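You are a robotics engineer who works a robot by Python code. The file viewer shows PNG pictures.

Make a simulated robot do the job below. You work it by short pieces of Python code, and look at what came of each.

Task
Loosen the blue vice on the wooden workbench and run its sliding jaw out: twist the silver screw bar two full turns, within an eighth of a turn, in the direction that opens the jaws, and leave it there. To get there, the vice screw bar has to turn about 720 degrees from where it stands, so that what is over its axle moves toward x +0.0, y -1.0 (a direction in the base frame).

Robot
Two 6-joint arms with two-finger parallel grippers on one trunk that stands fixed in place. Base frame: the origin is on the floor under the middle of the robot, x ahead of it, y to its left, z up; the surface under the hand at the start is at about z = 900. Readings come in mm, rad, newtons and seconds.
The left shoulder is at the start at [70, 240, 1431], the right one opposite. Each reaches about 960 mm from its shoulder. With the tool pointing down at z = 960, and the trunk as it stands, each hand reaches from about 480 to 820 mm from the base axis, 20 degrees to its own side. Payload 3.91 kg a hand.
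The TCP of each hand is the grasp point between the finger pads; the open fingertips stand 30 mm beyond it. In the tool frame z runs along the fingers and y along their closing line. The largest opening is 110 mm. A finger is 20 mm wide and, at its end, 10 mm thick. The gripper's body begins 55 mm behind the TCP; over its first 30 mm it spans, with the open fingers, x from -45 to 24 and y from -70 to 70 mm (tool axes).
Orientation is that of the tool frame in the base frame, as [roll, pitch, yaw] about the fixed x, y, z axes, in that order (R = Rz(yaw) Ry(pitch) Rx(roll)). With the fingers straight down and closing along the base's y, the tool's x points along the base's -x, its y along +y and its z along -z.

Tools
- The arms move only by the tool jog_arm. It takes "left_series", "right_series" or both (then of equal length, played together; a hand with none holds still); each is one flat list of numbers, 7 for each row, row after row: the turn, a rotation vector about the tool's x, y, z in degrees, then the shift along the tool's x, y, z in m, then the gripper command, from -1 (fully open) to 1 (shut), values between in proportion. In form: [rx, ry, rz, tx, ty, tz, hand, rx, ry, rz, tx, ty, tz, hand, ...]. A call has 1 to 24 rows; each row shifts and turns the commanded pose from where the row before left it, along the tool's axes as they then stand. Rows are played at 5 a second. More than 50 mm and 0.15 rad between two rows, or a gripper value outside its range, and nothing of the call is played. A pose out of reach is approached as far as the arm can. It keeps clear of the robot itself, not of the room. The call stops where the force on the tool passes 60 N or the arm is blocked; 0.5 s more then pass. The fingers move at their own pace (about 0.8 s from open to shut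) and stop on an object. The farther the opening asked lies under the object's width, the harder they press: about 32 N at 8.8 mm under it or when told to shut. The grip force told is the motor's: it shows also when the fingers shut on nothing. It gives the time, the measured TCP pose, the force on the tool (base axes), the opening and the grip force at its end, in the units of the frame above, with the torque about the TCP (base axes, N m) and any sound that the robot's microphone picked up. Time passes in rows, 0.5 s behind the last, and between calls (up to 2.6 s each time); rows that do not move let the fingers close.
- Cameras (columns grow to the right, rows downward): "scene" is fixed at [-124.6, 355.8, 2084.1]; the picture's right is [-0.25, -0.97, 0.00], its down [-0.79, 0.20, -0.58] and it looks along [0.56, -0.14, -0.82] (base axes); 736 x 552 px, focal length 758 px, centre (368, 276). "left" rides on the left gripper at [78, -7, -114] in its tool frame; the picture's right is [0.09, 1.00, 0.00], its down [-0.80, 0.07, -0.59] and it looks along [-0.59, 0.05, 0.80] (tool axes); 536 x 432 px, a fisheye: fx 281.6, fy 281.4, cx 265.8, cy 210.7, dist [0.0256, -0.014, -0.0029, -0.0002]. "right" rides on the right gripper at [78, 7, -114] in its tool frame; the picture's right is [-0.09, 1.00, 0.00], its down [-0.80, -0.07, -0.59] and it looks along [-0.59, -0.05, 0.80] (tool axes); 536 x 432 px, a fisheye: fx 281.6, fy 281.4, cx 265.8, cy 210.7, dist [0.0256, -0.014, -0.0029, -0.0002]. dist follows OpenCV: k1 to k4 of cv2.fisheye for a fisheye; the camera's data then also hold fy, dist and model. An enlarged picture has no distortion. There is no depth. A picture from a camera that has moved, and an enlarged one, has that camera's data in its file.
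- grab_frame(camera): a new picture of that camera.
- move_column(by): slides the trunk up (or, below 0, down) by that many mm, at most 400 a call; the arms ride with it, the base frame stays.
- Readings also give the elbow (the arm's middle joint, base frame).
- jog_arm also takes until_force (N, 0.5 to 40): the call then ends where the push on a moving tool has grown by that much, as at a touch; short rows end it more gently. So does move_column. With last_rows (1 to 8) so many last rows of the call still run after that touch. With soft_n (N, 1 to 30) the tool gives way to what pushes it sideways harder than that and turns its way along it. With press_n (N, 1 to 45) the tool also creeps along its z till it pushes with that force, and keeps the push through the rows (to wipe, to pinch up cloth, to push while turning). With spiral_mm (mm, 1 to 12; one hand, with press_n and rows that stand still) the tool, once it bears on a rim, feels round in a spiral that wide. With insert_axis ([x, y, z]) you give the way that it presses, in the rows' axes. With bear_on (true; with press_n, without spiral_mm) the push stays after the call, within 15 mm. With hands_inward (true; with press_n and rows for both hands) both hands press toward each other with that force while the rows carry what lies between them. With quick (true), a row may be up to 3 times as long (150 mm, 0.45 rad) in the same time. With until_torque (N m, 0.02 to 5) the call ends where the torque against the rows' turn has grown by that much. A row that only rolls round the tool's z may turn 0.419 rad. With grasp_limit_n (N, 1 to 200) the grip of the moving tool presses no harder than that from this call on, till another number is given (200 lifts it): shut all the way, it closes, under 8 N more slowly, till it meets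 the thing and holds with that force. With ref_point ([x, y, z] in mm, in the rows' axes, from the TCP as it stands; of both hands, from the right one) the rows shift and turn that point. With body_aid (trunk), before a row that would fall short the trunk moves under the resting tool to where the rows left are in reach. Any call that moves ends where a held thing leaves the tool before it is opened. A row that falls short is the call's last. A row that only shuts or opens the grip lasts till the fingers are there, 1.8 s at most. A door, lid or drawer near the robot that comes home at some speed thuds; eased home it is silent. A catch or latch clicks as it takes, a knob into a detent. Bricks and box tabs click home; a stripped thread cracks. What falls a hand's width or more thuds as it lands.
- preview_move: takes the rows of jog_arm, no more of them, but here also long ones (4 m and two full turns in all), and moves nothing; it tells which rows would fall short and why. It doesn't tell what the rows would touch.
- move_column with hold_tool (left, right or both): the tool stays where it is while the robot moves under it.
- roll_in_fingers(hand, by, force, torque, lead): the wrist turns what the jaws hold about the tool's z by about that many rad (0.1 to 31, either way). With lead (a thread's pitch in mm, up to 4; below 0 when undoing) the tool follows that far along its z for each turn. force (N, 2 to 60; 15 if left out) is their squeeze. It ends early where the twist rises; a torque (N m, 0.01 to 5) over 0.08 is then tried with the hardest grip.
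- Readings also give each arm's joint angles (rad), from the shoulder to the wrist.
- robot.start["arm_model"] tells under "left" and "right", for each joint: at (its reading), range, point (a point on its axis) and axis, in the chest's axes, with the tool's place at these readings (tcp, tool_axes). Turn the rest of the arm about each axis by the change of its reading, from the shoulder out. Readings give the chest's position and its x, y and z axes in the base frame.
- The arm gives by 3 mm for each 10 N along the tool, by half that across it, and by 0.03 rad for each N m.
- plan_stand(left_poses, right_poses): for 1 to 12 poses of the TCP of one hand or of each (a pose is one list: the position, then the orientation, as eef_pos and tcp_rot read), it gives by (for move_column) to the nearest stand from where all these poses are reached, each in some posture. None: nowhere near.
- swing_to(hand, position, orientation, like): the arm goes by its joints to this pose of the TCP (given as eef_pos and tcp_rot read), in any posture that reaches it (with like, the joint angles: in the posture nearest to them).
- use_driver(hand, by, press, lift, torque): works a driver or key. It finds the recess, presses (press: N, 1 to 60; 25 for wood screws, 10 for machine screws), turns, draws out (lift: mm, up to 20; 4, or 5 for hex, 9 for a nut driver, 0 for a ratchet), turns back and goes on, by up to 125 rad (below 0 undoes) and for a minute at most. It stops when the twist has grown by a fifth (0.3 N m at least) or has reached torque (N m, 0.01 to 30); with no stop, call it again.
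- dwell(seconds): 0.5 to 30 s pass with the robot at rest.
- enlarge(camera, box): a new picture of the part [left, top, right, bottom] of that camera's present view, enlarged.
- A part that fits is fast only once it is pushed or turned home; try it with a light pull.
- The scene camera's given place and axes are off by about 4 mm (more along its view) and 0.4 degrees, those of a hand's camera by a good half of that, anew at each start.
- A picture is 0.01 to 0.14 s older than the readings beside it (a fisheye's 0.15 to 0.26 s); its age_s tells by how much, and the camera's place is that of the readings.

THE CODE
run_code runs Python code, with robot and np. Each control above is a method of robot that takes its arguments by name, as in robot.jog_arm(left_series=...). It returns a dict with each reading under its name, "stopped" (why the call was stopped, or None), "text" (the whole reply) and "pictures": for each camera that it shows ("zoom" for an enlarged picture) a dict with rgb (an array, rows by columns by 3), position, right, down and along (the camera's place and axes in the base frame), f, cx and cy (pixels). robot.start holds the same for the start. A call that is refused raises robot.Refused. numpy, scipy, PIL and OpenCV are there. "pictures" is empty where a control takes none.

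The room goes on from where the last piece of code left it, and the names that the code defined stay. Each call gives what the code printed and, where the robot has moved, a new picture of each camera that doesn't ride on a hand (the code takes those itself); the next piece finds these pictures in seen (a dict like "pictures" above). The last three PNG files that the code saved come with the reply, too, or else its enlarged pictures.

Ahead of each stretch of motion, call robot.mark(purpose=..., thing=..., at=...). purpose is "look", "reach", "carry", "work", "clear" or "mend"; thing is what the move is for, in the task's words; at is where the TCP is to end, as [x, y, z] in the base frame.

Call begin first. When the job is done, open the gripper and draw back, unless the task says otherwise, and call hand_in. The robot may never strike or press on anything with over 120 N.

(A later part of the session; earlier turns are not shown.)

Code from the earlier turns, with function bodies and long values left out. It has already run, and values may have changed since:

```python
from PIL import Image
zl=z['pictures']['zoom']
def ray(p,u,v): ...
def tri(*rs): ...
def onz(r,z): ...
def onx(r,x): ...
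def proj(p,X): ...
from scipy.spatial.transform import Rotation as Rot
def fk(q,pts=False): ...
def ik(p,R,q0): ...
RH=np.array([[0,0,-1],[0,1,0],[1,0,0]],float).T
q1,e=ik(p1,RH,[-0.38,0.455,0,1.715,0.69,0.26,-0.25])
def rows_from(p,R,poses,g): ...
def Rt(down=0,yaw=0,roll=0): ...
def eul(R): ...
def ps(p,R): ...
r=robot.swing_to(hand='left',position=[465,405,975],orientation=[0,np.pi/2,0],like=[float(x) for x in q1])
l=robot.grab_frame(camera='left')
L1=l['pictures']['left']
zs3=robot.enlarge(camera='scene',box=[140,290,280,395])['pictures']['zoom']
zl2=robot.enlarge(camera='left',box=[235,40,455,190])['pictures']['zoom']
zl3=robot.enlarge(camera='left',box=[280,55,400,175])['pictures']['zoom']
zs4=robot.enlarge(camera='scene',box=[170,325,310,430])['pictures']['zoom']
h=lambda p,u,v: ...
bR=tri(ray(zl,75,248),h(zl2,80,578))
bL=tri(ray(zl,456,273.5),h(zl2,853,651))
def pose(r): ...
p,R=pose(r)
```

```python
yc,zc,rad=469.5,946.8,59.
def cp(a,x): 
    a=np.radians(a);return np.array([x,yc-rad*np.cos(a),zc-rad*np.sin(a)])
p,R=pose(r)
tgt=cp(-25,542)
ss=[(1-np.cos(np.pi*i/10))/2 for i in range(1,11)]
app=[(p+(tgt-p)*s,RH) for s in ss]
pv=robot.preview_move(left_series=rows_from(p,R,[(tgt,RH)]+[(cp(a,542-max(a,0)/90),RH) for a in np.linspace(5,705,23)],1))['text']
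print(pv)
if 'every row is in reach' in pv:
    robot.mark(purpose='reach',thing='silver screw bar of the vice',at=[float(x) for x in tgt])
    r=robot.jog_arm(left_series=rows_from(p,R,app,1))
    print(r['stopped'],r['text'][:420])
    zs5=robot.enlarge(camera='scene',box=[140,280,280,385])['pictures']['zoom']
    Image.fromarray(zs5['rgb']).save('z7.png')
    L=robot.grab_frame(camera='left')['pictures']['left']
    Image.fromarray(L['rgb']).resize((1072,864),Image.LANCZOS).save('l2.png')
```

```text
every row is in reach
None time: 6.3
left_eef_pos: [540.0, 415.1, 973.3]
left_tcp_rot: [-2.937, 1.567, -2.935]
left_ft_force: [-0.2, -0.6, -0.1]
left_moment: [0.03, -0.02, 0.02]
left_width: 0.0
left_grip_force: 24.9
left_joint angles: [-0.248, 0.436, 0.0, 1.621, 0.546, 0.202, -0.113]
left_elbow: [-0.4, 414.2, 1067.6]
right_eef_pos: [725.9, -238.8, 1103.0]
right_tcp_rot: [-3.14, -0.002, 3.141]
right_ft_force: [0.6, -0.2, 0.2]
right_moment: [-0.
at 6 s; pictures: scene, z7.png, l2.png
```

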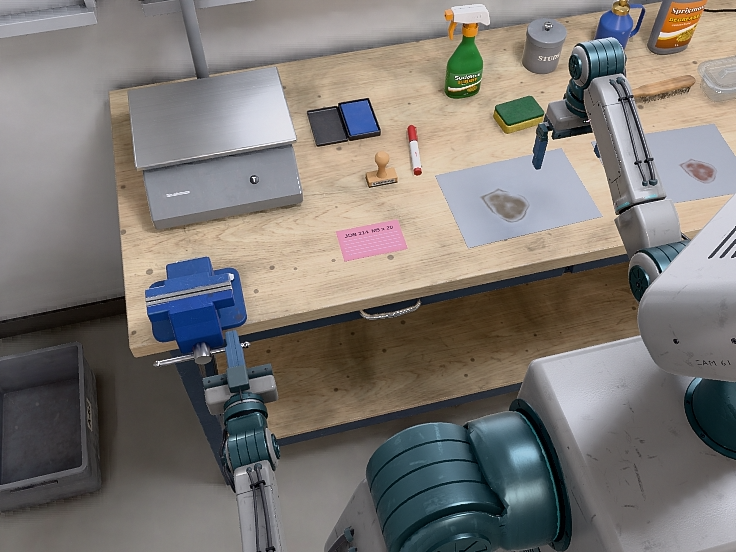

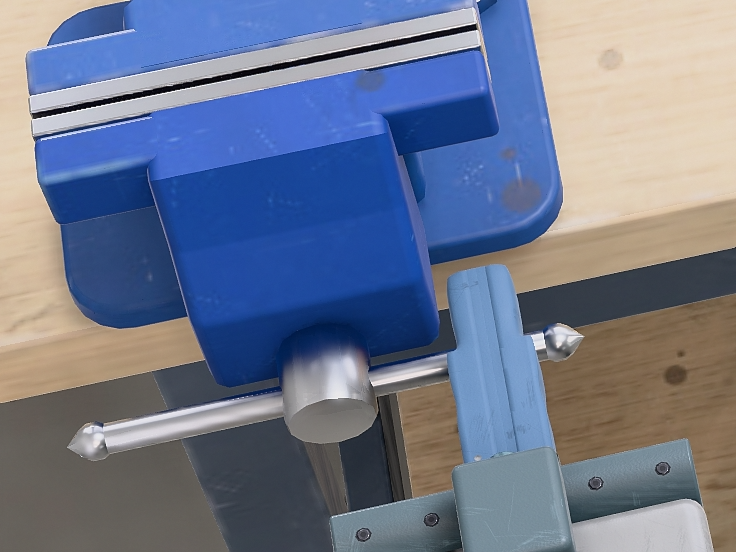

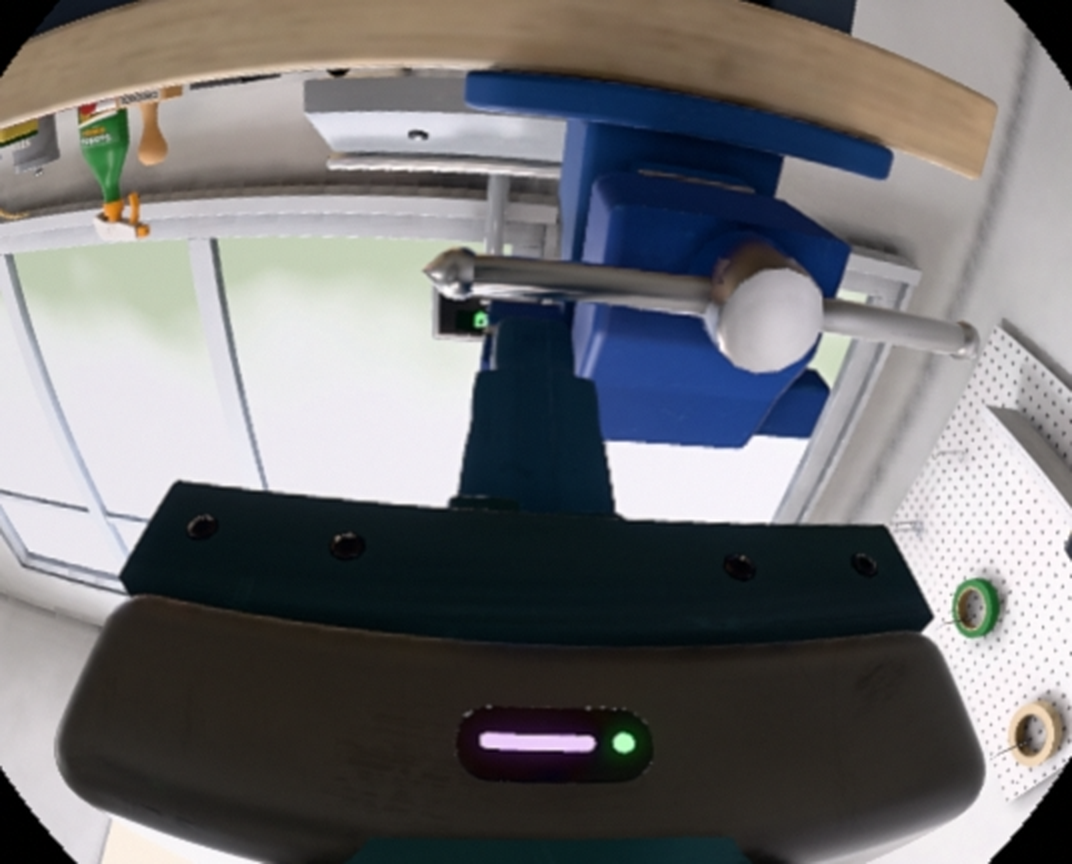

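```python
pc=np.array([465,405,975.])+(tgt-p);Rc=RH.copy()
steps=[3,4,4,4,5,6,7,8,10,12,12,12,12,12,12,12,12,12,12,11,8]
A=-25+np.cumsum(steps);print(A)
xs=lambda a:543-max(a+15,0)/360*4
poses=[(cp(a,xs(a)),RH) for a in A]
robot.mark(purpose='work',thing='silver screw bar of the vice',at=[float(x) for x in poses[-1][0]])
r=robot.jog_arm(left_series=rows_from(pc,Rc,poses,1))
pc=poses[-1][0]
def look(tag):
    zs=robot.enlarge(camera='scene',box=[135,275,285,390])['pictures']['zoom']
    Image.fromarray(zs['rgb']).save(f'zs_{tag}.png')
    L=robot.grab_frame(camera='left')['pictures']['left']
    Image.fromarray(L['rgb']).resize((1072,864),Image.LANCZOS).save(f'l_{tag}.png')
    return zs,L
print(pc,r['stopped'],r['text'][:330])
zsA,LA=look('a')
```

```text
[-22 -18 -14 -10  -5   1   8  16  26  38  50  62  74  86  98 110 122 134
 146 157 165]
[541.   526.49 931.53] None time: 11.1
left_eef_pos: [542.7, 526.2, 931.4]
left_tcp_rot: [-2.687, 1.568, -2.686]
left_ft_force: [-2.5, 0.0, -1.5]
left_moment: [0.0, 0.01, -0.02]
left_width: 0.0
left_grip_force: 25.3
left_joint angles: [-0.176, 0.576, 0.0, 1.302, 0.23, 0.428, 0.36]
left_elbow: [28.9, 461.3, 1088.9]
right_eef_pos: [726.1, -238.6, 1103.3]
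rig
at 11 s; pictures: scene, zs_a.png, l_a.png
```

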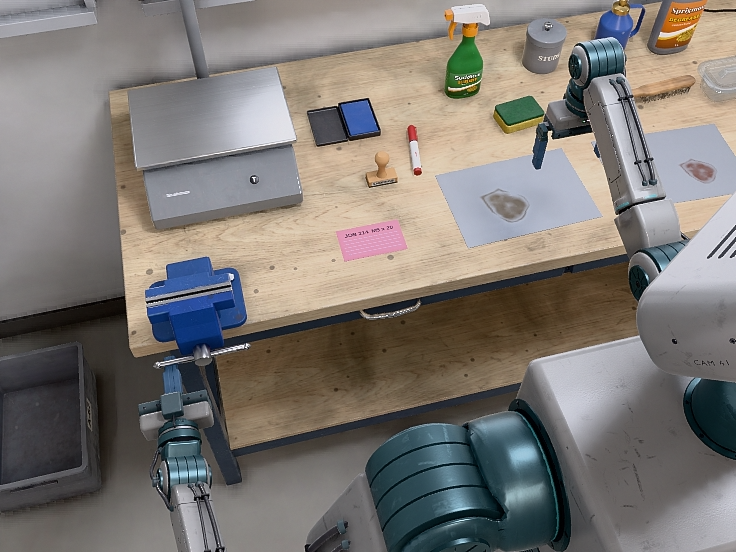

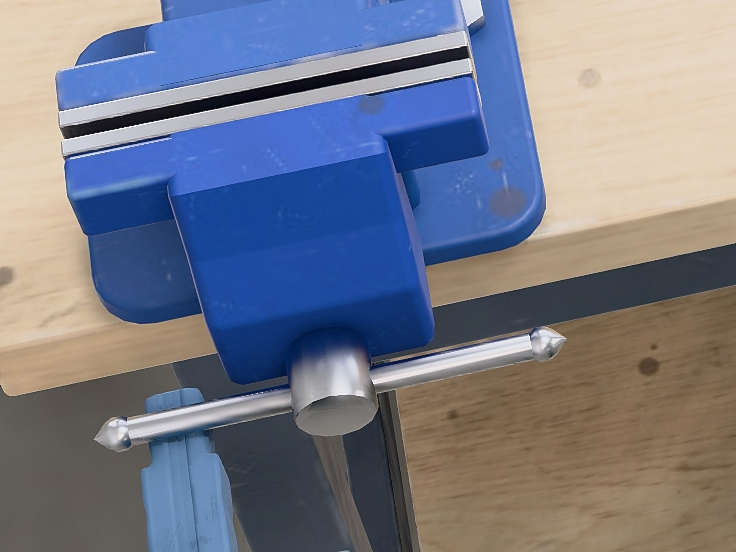

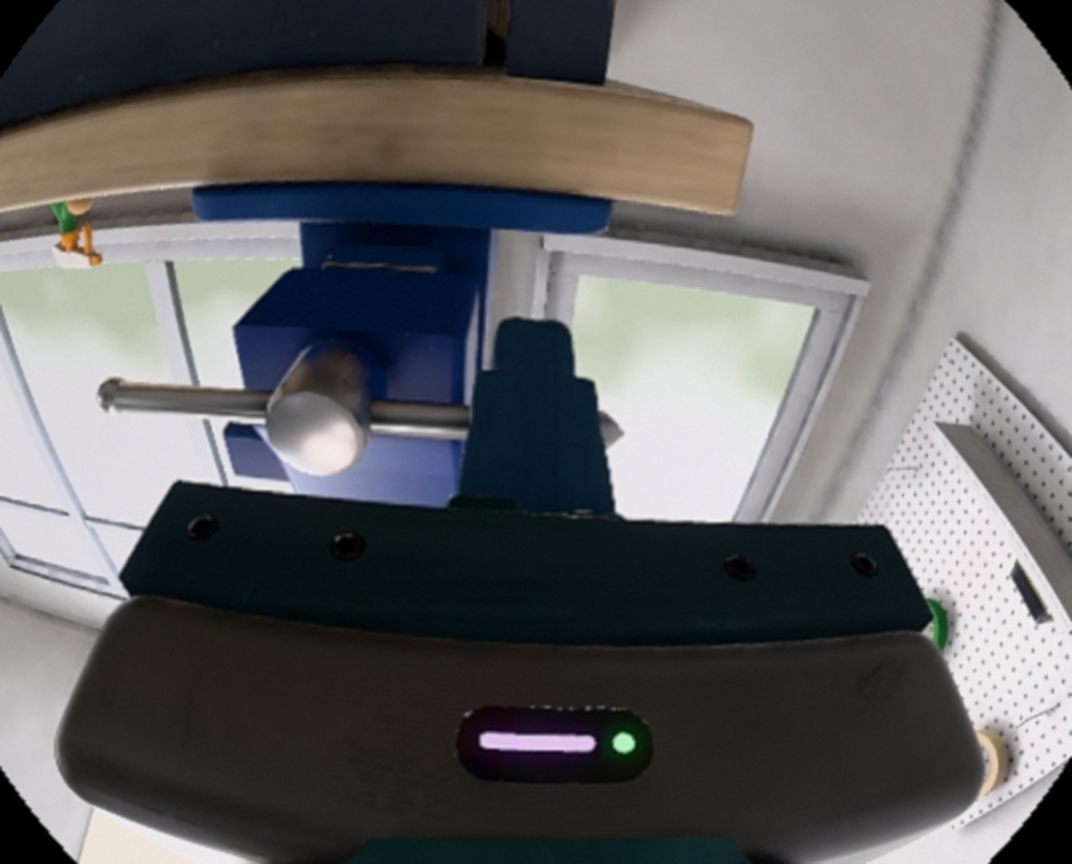

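```python
b=(onz(ray(zs5,584,338),947)+onz(ray(zs5,67,447),947))/2
a_=(onz(ray(zsA,567,340),947)+onz(ray(zsA,94,439),947))/2
print(b,a_,a_-b)
print(onz(ray(zs5,370,80),1010),onz(ray(zsA,372,103),1010))
```

```text
[564.861 471.903 947.   ] [561.841 471.827 947.   ] [-3.02  -0.076  0.   ]
[ 638.676  437.718 1010.   ] [ 635.938  437.312 1010.   ]
at 11 s; pictures: none, as the robot has not moved
```

```python
steps=[10,20]+[25]*19+[18,11,6]
A=165+np.cumsum(steps);print(A[-1],len(A))
xs=lambda a:541.5-(a+15)/360*6
poses=[(cp(a,xs(a)+max(0,2.5*(1-(i+1)/4))),RH) for i,a in enumerate(A)]
robot.mark(purpose='work',thing='silver screw bar of the vice',at=[float(x) for x in poses[-1][0]])
r=robot.jog_arm(left_series=rows_from(pc,Rc,poses,1))
pc=poses[-1][0]
print(pc,r['stopped'],r['text'][:330])
zsB,LB=look('b')
```

```text
705 24
[529.5  412.51 962.07] None time: 16.5
left_eef_pos: [529.5, 411.5, 961.3]
left_tcp_rot: [-1.384, 1.57, -1.385]
left_ft_force: [-0.2, -0.6, 1.7]
left_moment: [-0.04, 0.01, 0.0]
left_width: 0.0
left_grip_force: 24.7
left_joint angles: [-0.267, 0.422, 0.0, 1.606, 0.482, 0.239, -0.061]
left_elbow: [-11.6, 409.1, 1065.4]
right_eef_pos: [725.7, -239.0, 1103.0]
at 17 s; pictures: scene, zs_b.png, l_b.png
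```

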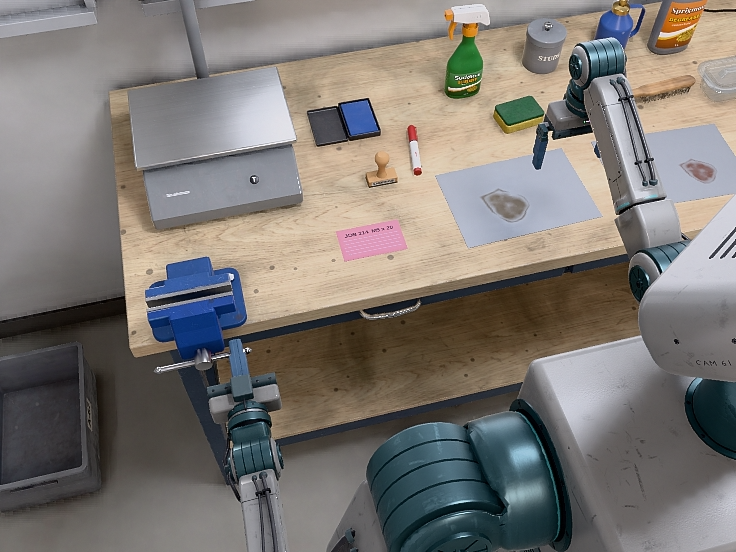

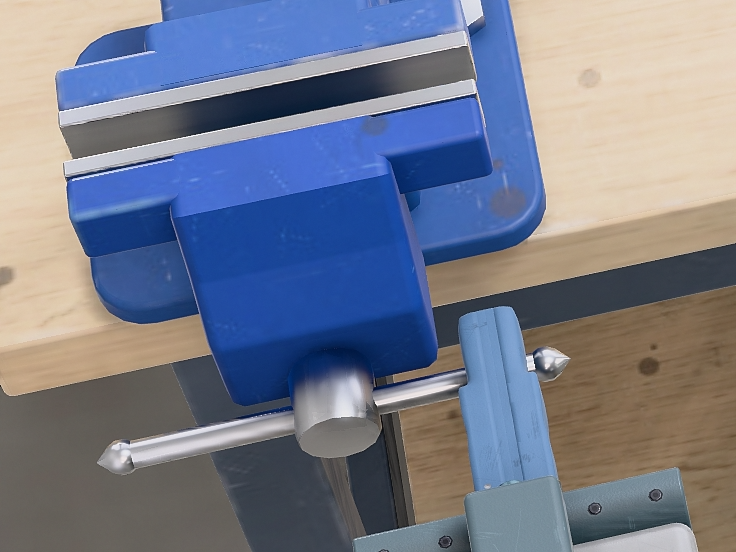

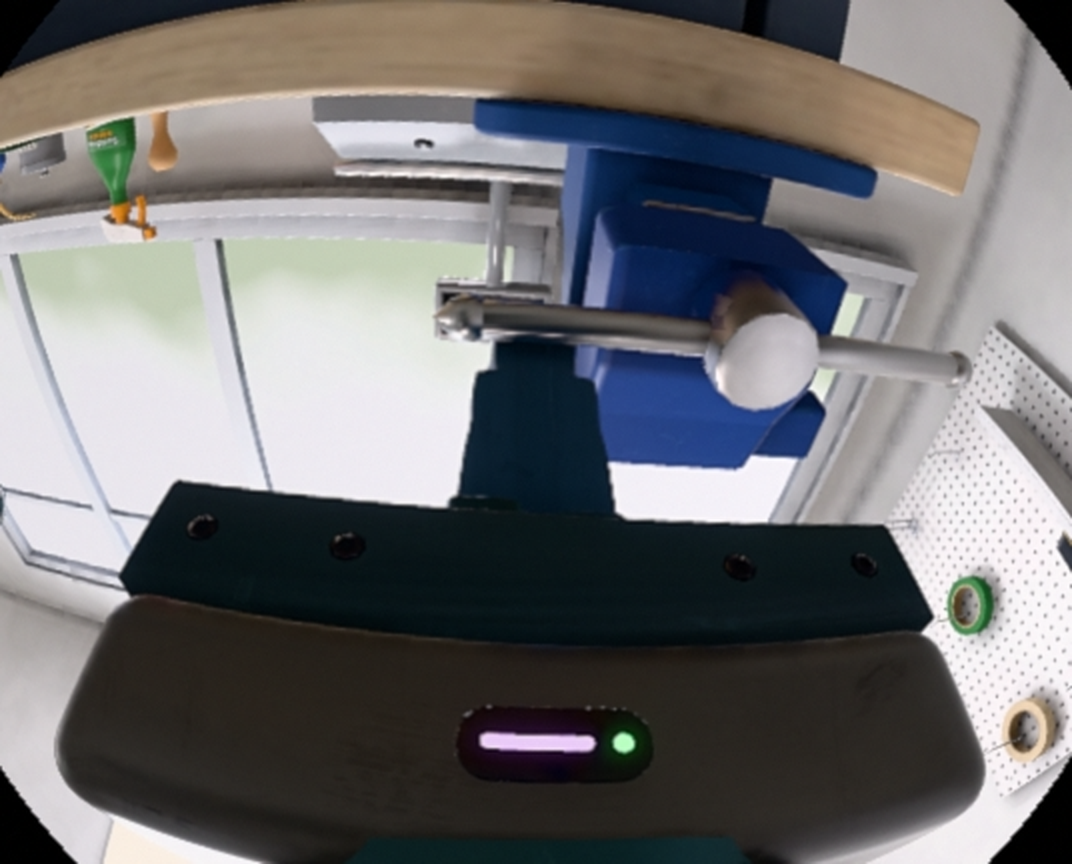

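```python
c_=(onz(ray(zsB,570,359),947)+onz(ray(zsB,97,462),947))/2
print('travel',c_-b,'half turns',(c_-b)[0]/(a_-b)[0])
if abs((c_-b)[0]/(a_-b)[0]-4)<0.4:
    offs=[(-2,5),(-12,13),(-28,21),(-47,28),(-66,34),(-82,39),(-94,43),(-100,45)]
    poses=[(pc+np.array([dx,0,dz]),RH) for dx,dz in offs]
    robot.mark(purpose='clear',thing='silver screw bar of the vice',at=[float(x) for x in poses[-1][0]])
    r=robot.jog_arm(left_series=rows_from(pc,Rc,poses,[1,1,1,-1,-1,-1,-1,-1]))
    pc=poses[-1][0]
    print(r['stopped'],r['text'][:330])
    zsC,LC=look('c')
```

```text
travel [-11.764  -0.066   0.   ] half turns 3.895178321777099
None time: 18.6
left_eef_pos: [429.5, 412.8, 1006.2]
left_tcp_rot: [2.348, 1.571, 2.344]
left_ft_force: [-0.6, -0.3, -0.7]
left_moment: [-0.03, 0.01, 0.04]
left_width: 110.0
left_grip_force: 0.1
left_joint angles: [-0.571, 0.574, 0.0, 1.888, 1.047, 0.346, -0.525]
left_elbow: [-97.2, 462.0, 1130.9]
right_eef_pos: [725.8, -238.9, 1102.
at 19 s; pictures: scene, zs_c.png, l_c.png
```

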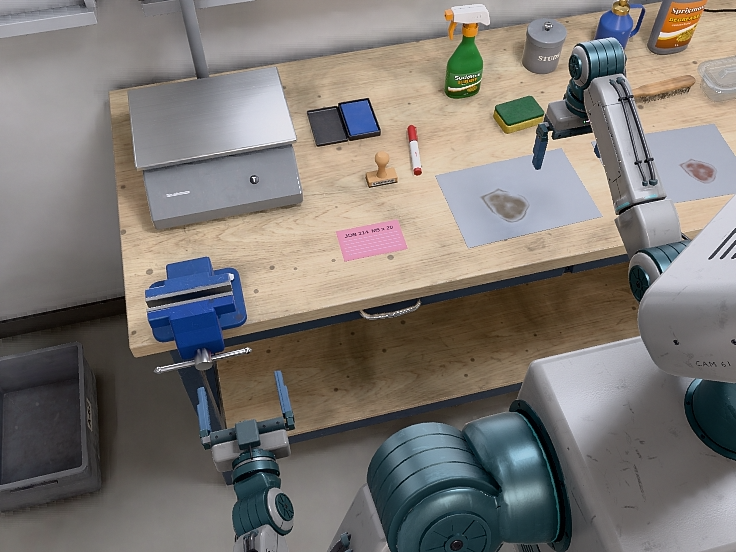

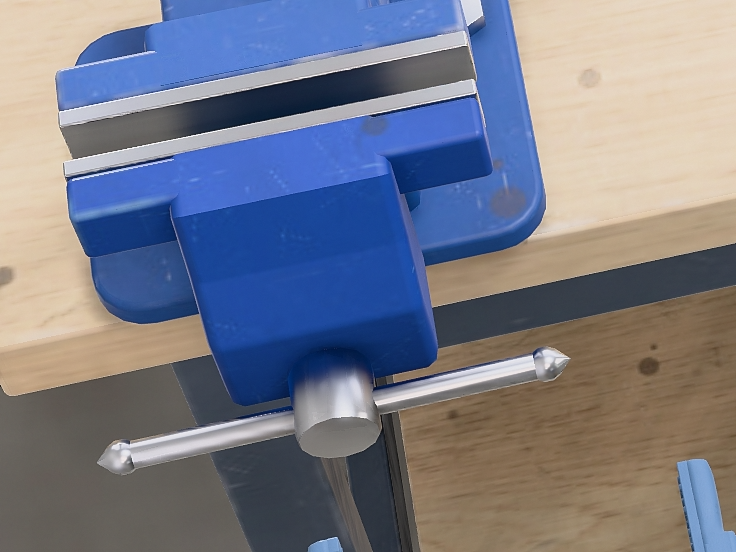

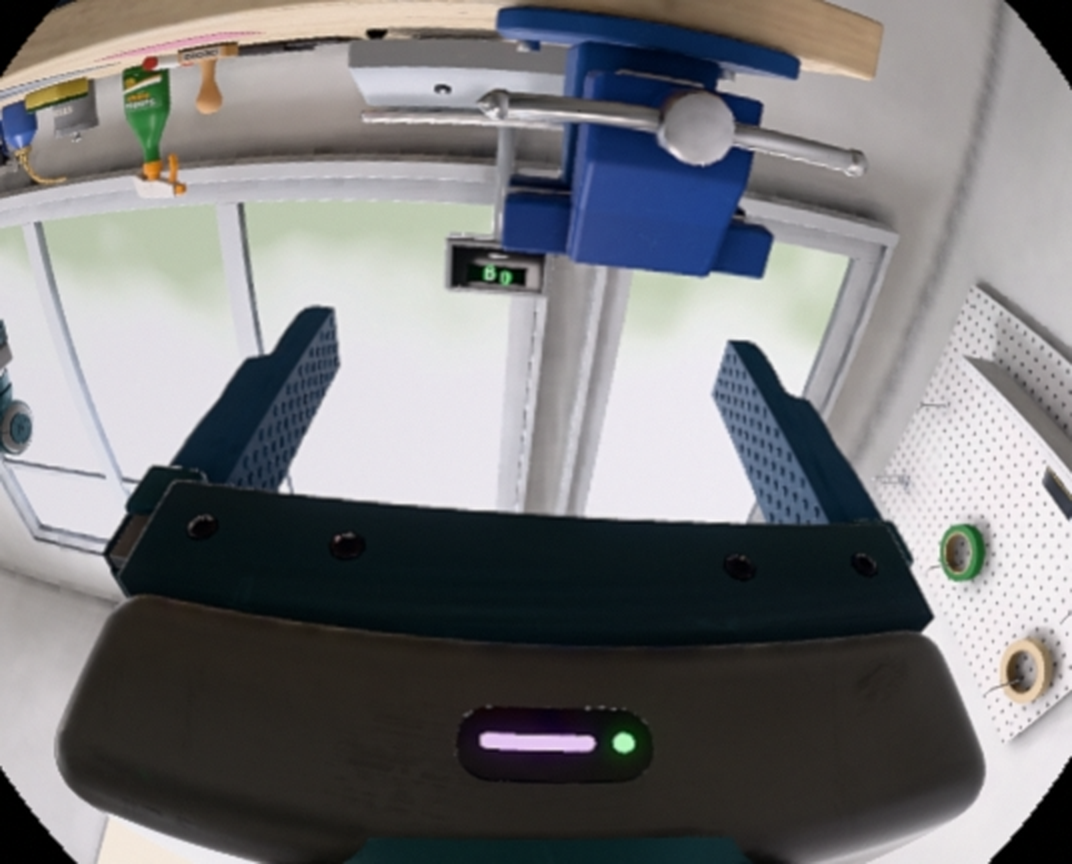

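Request:
hand_in()

```text
Handed in.
```

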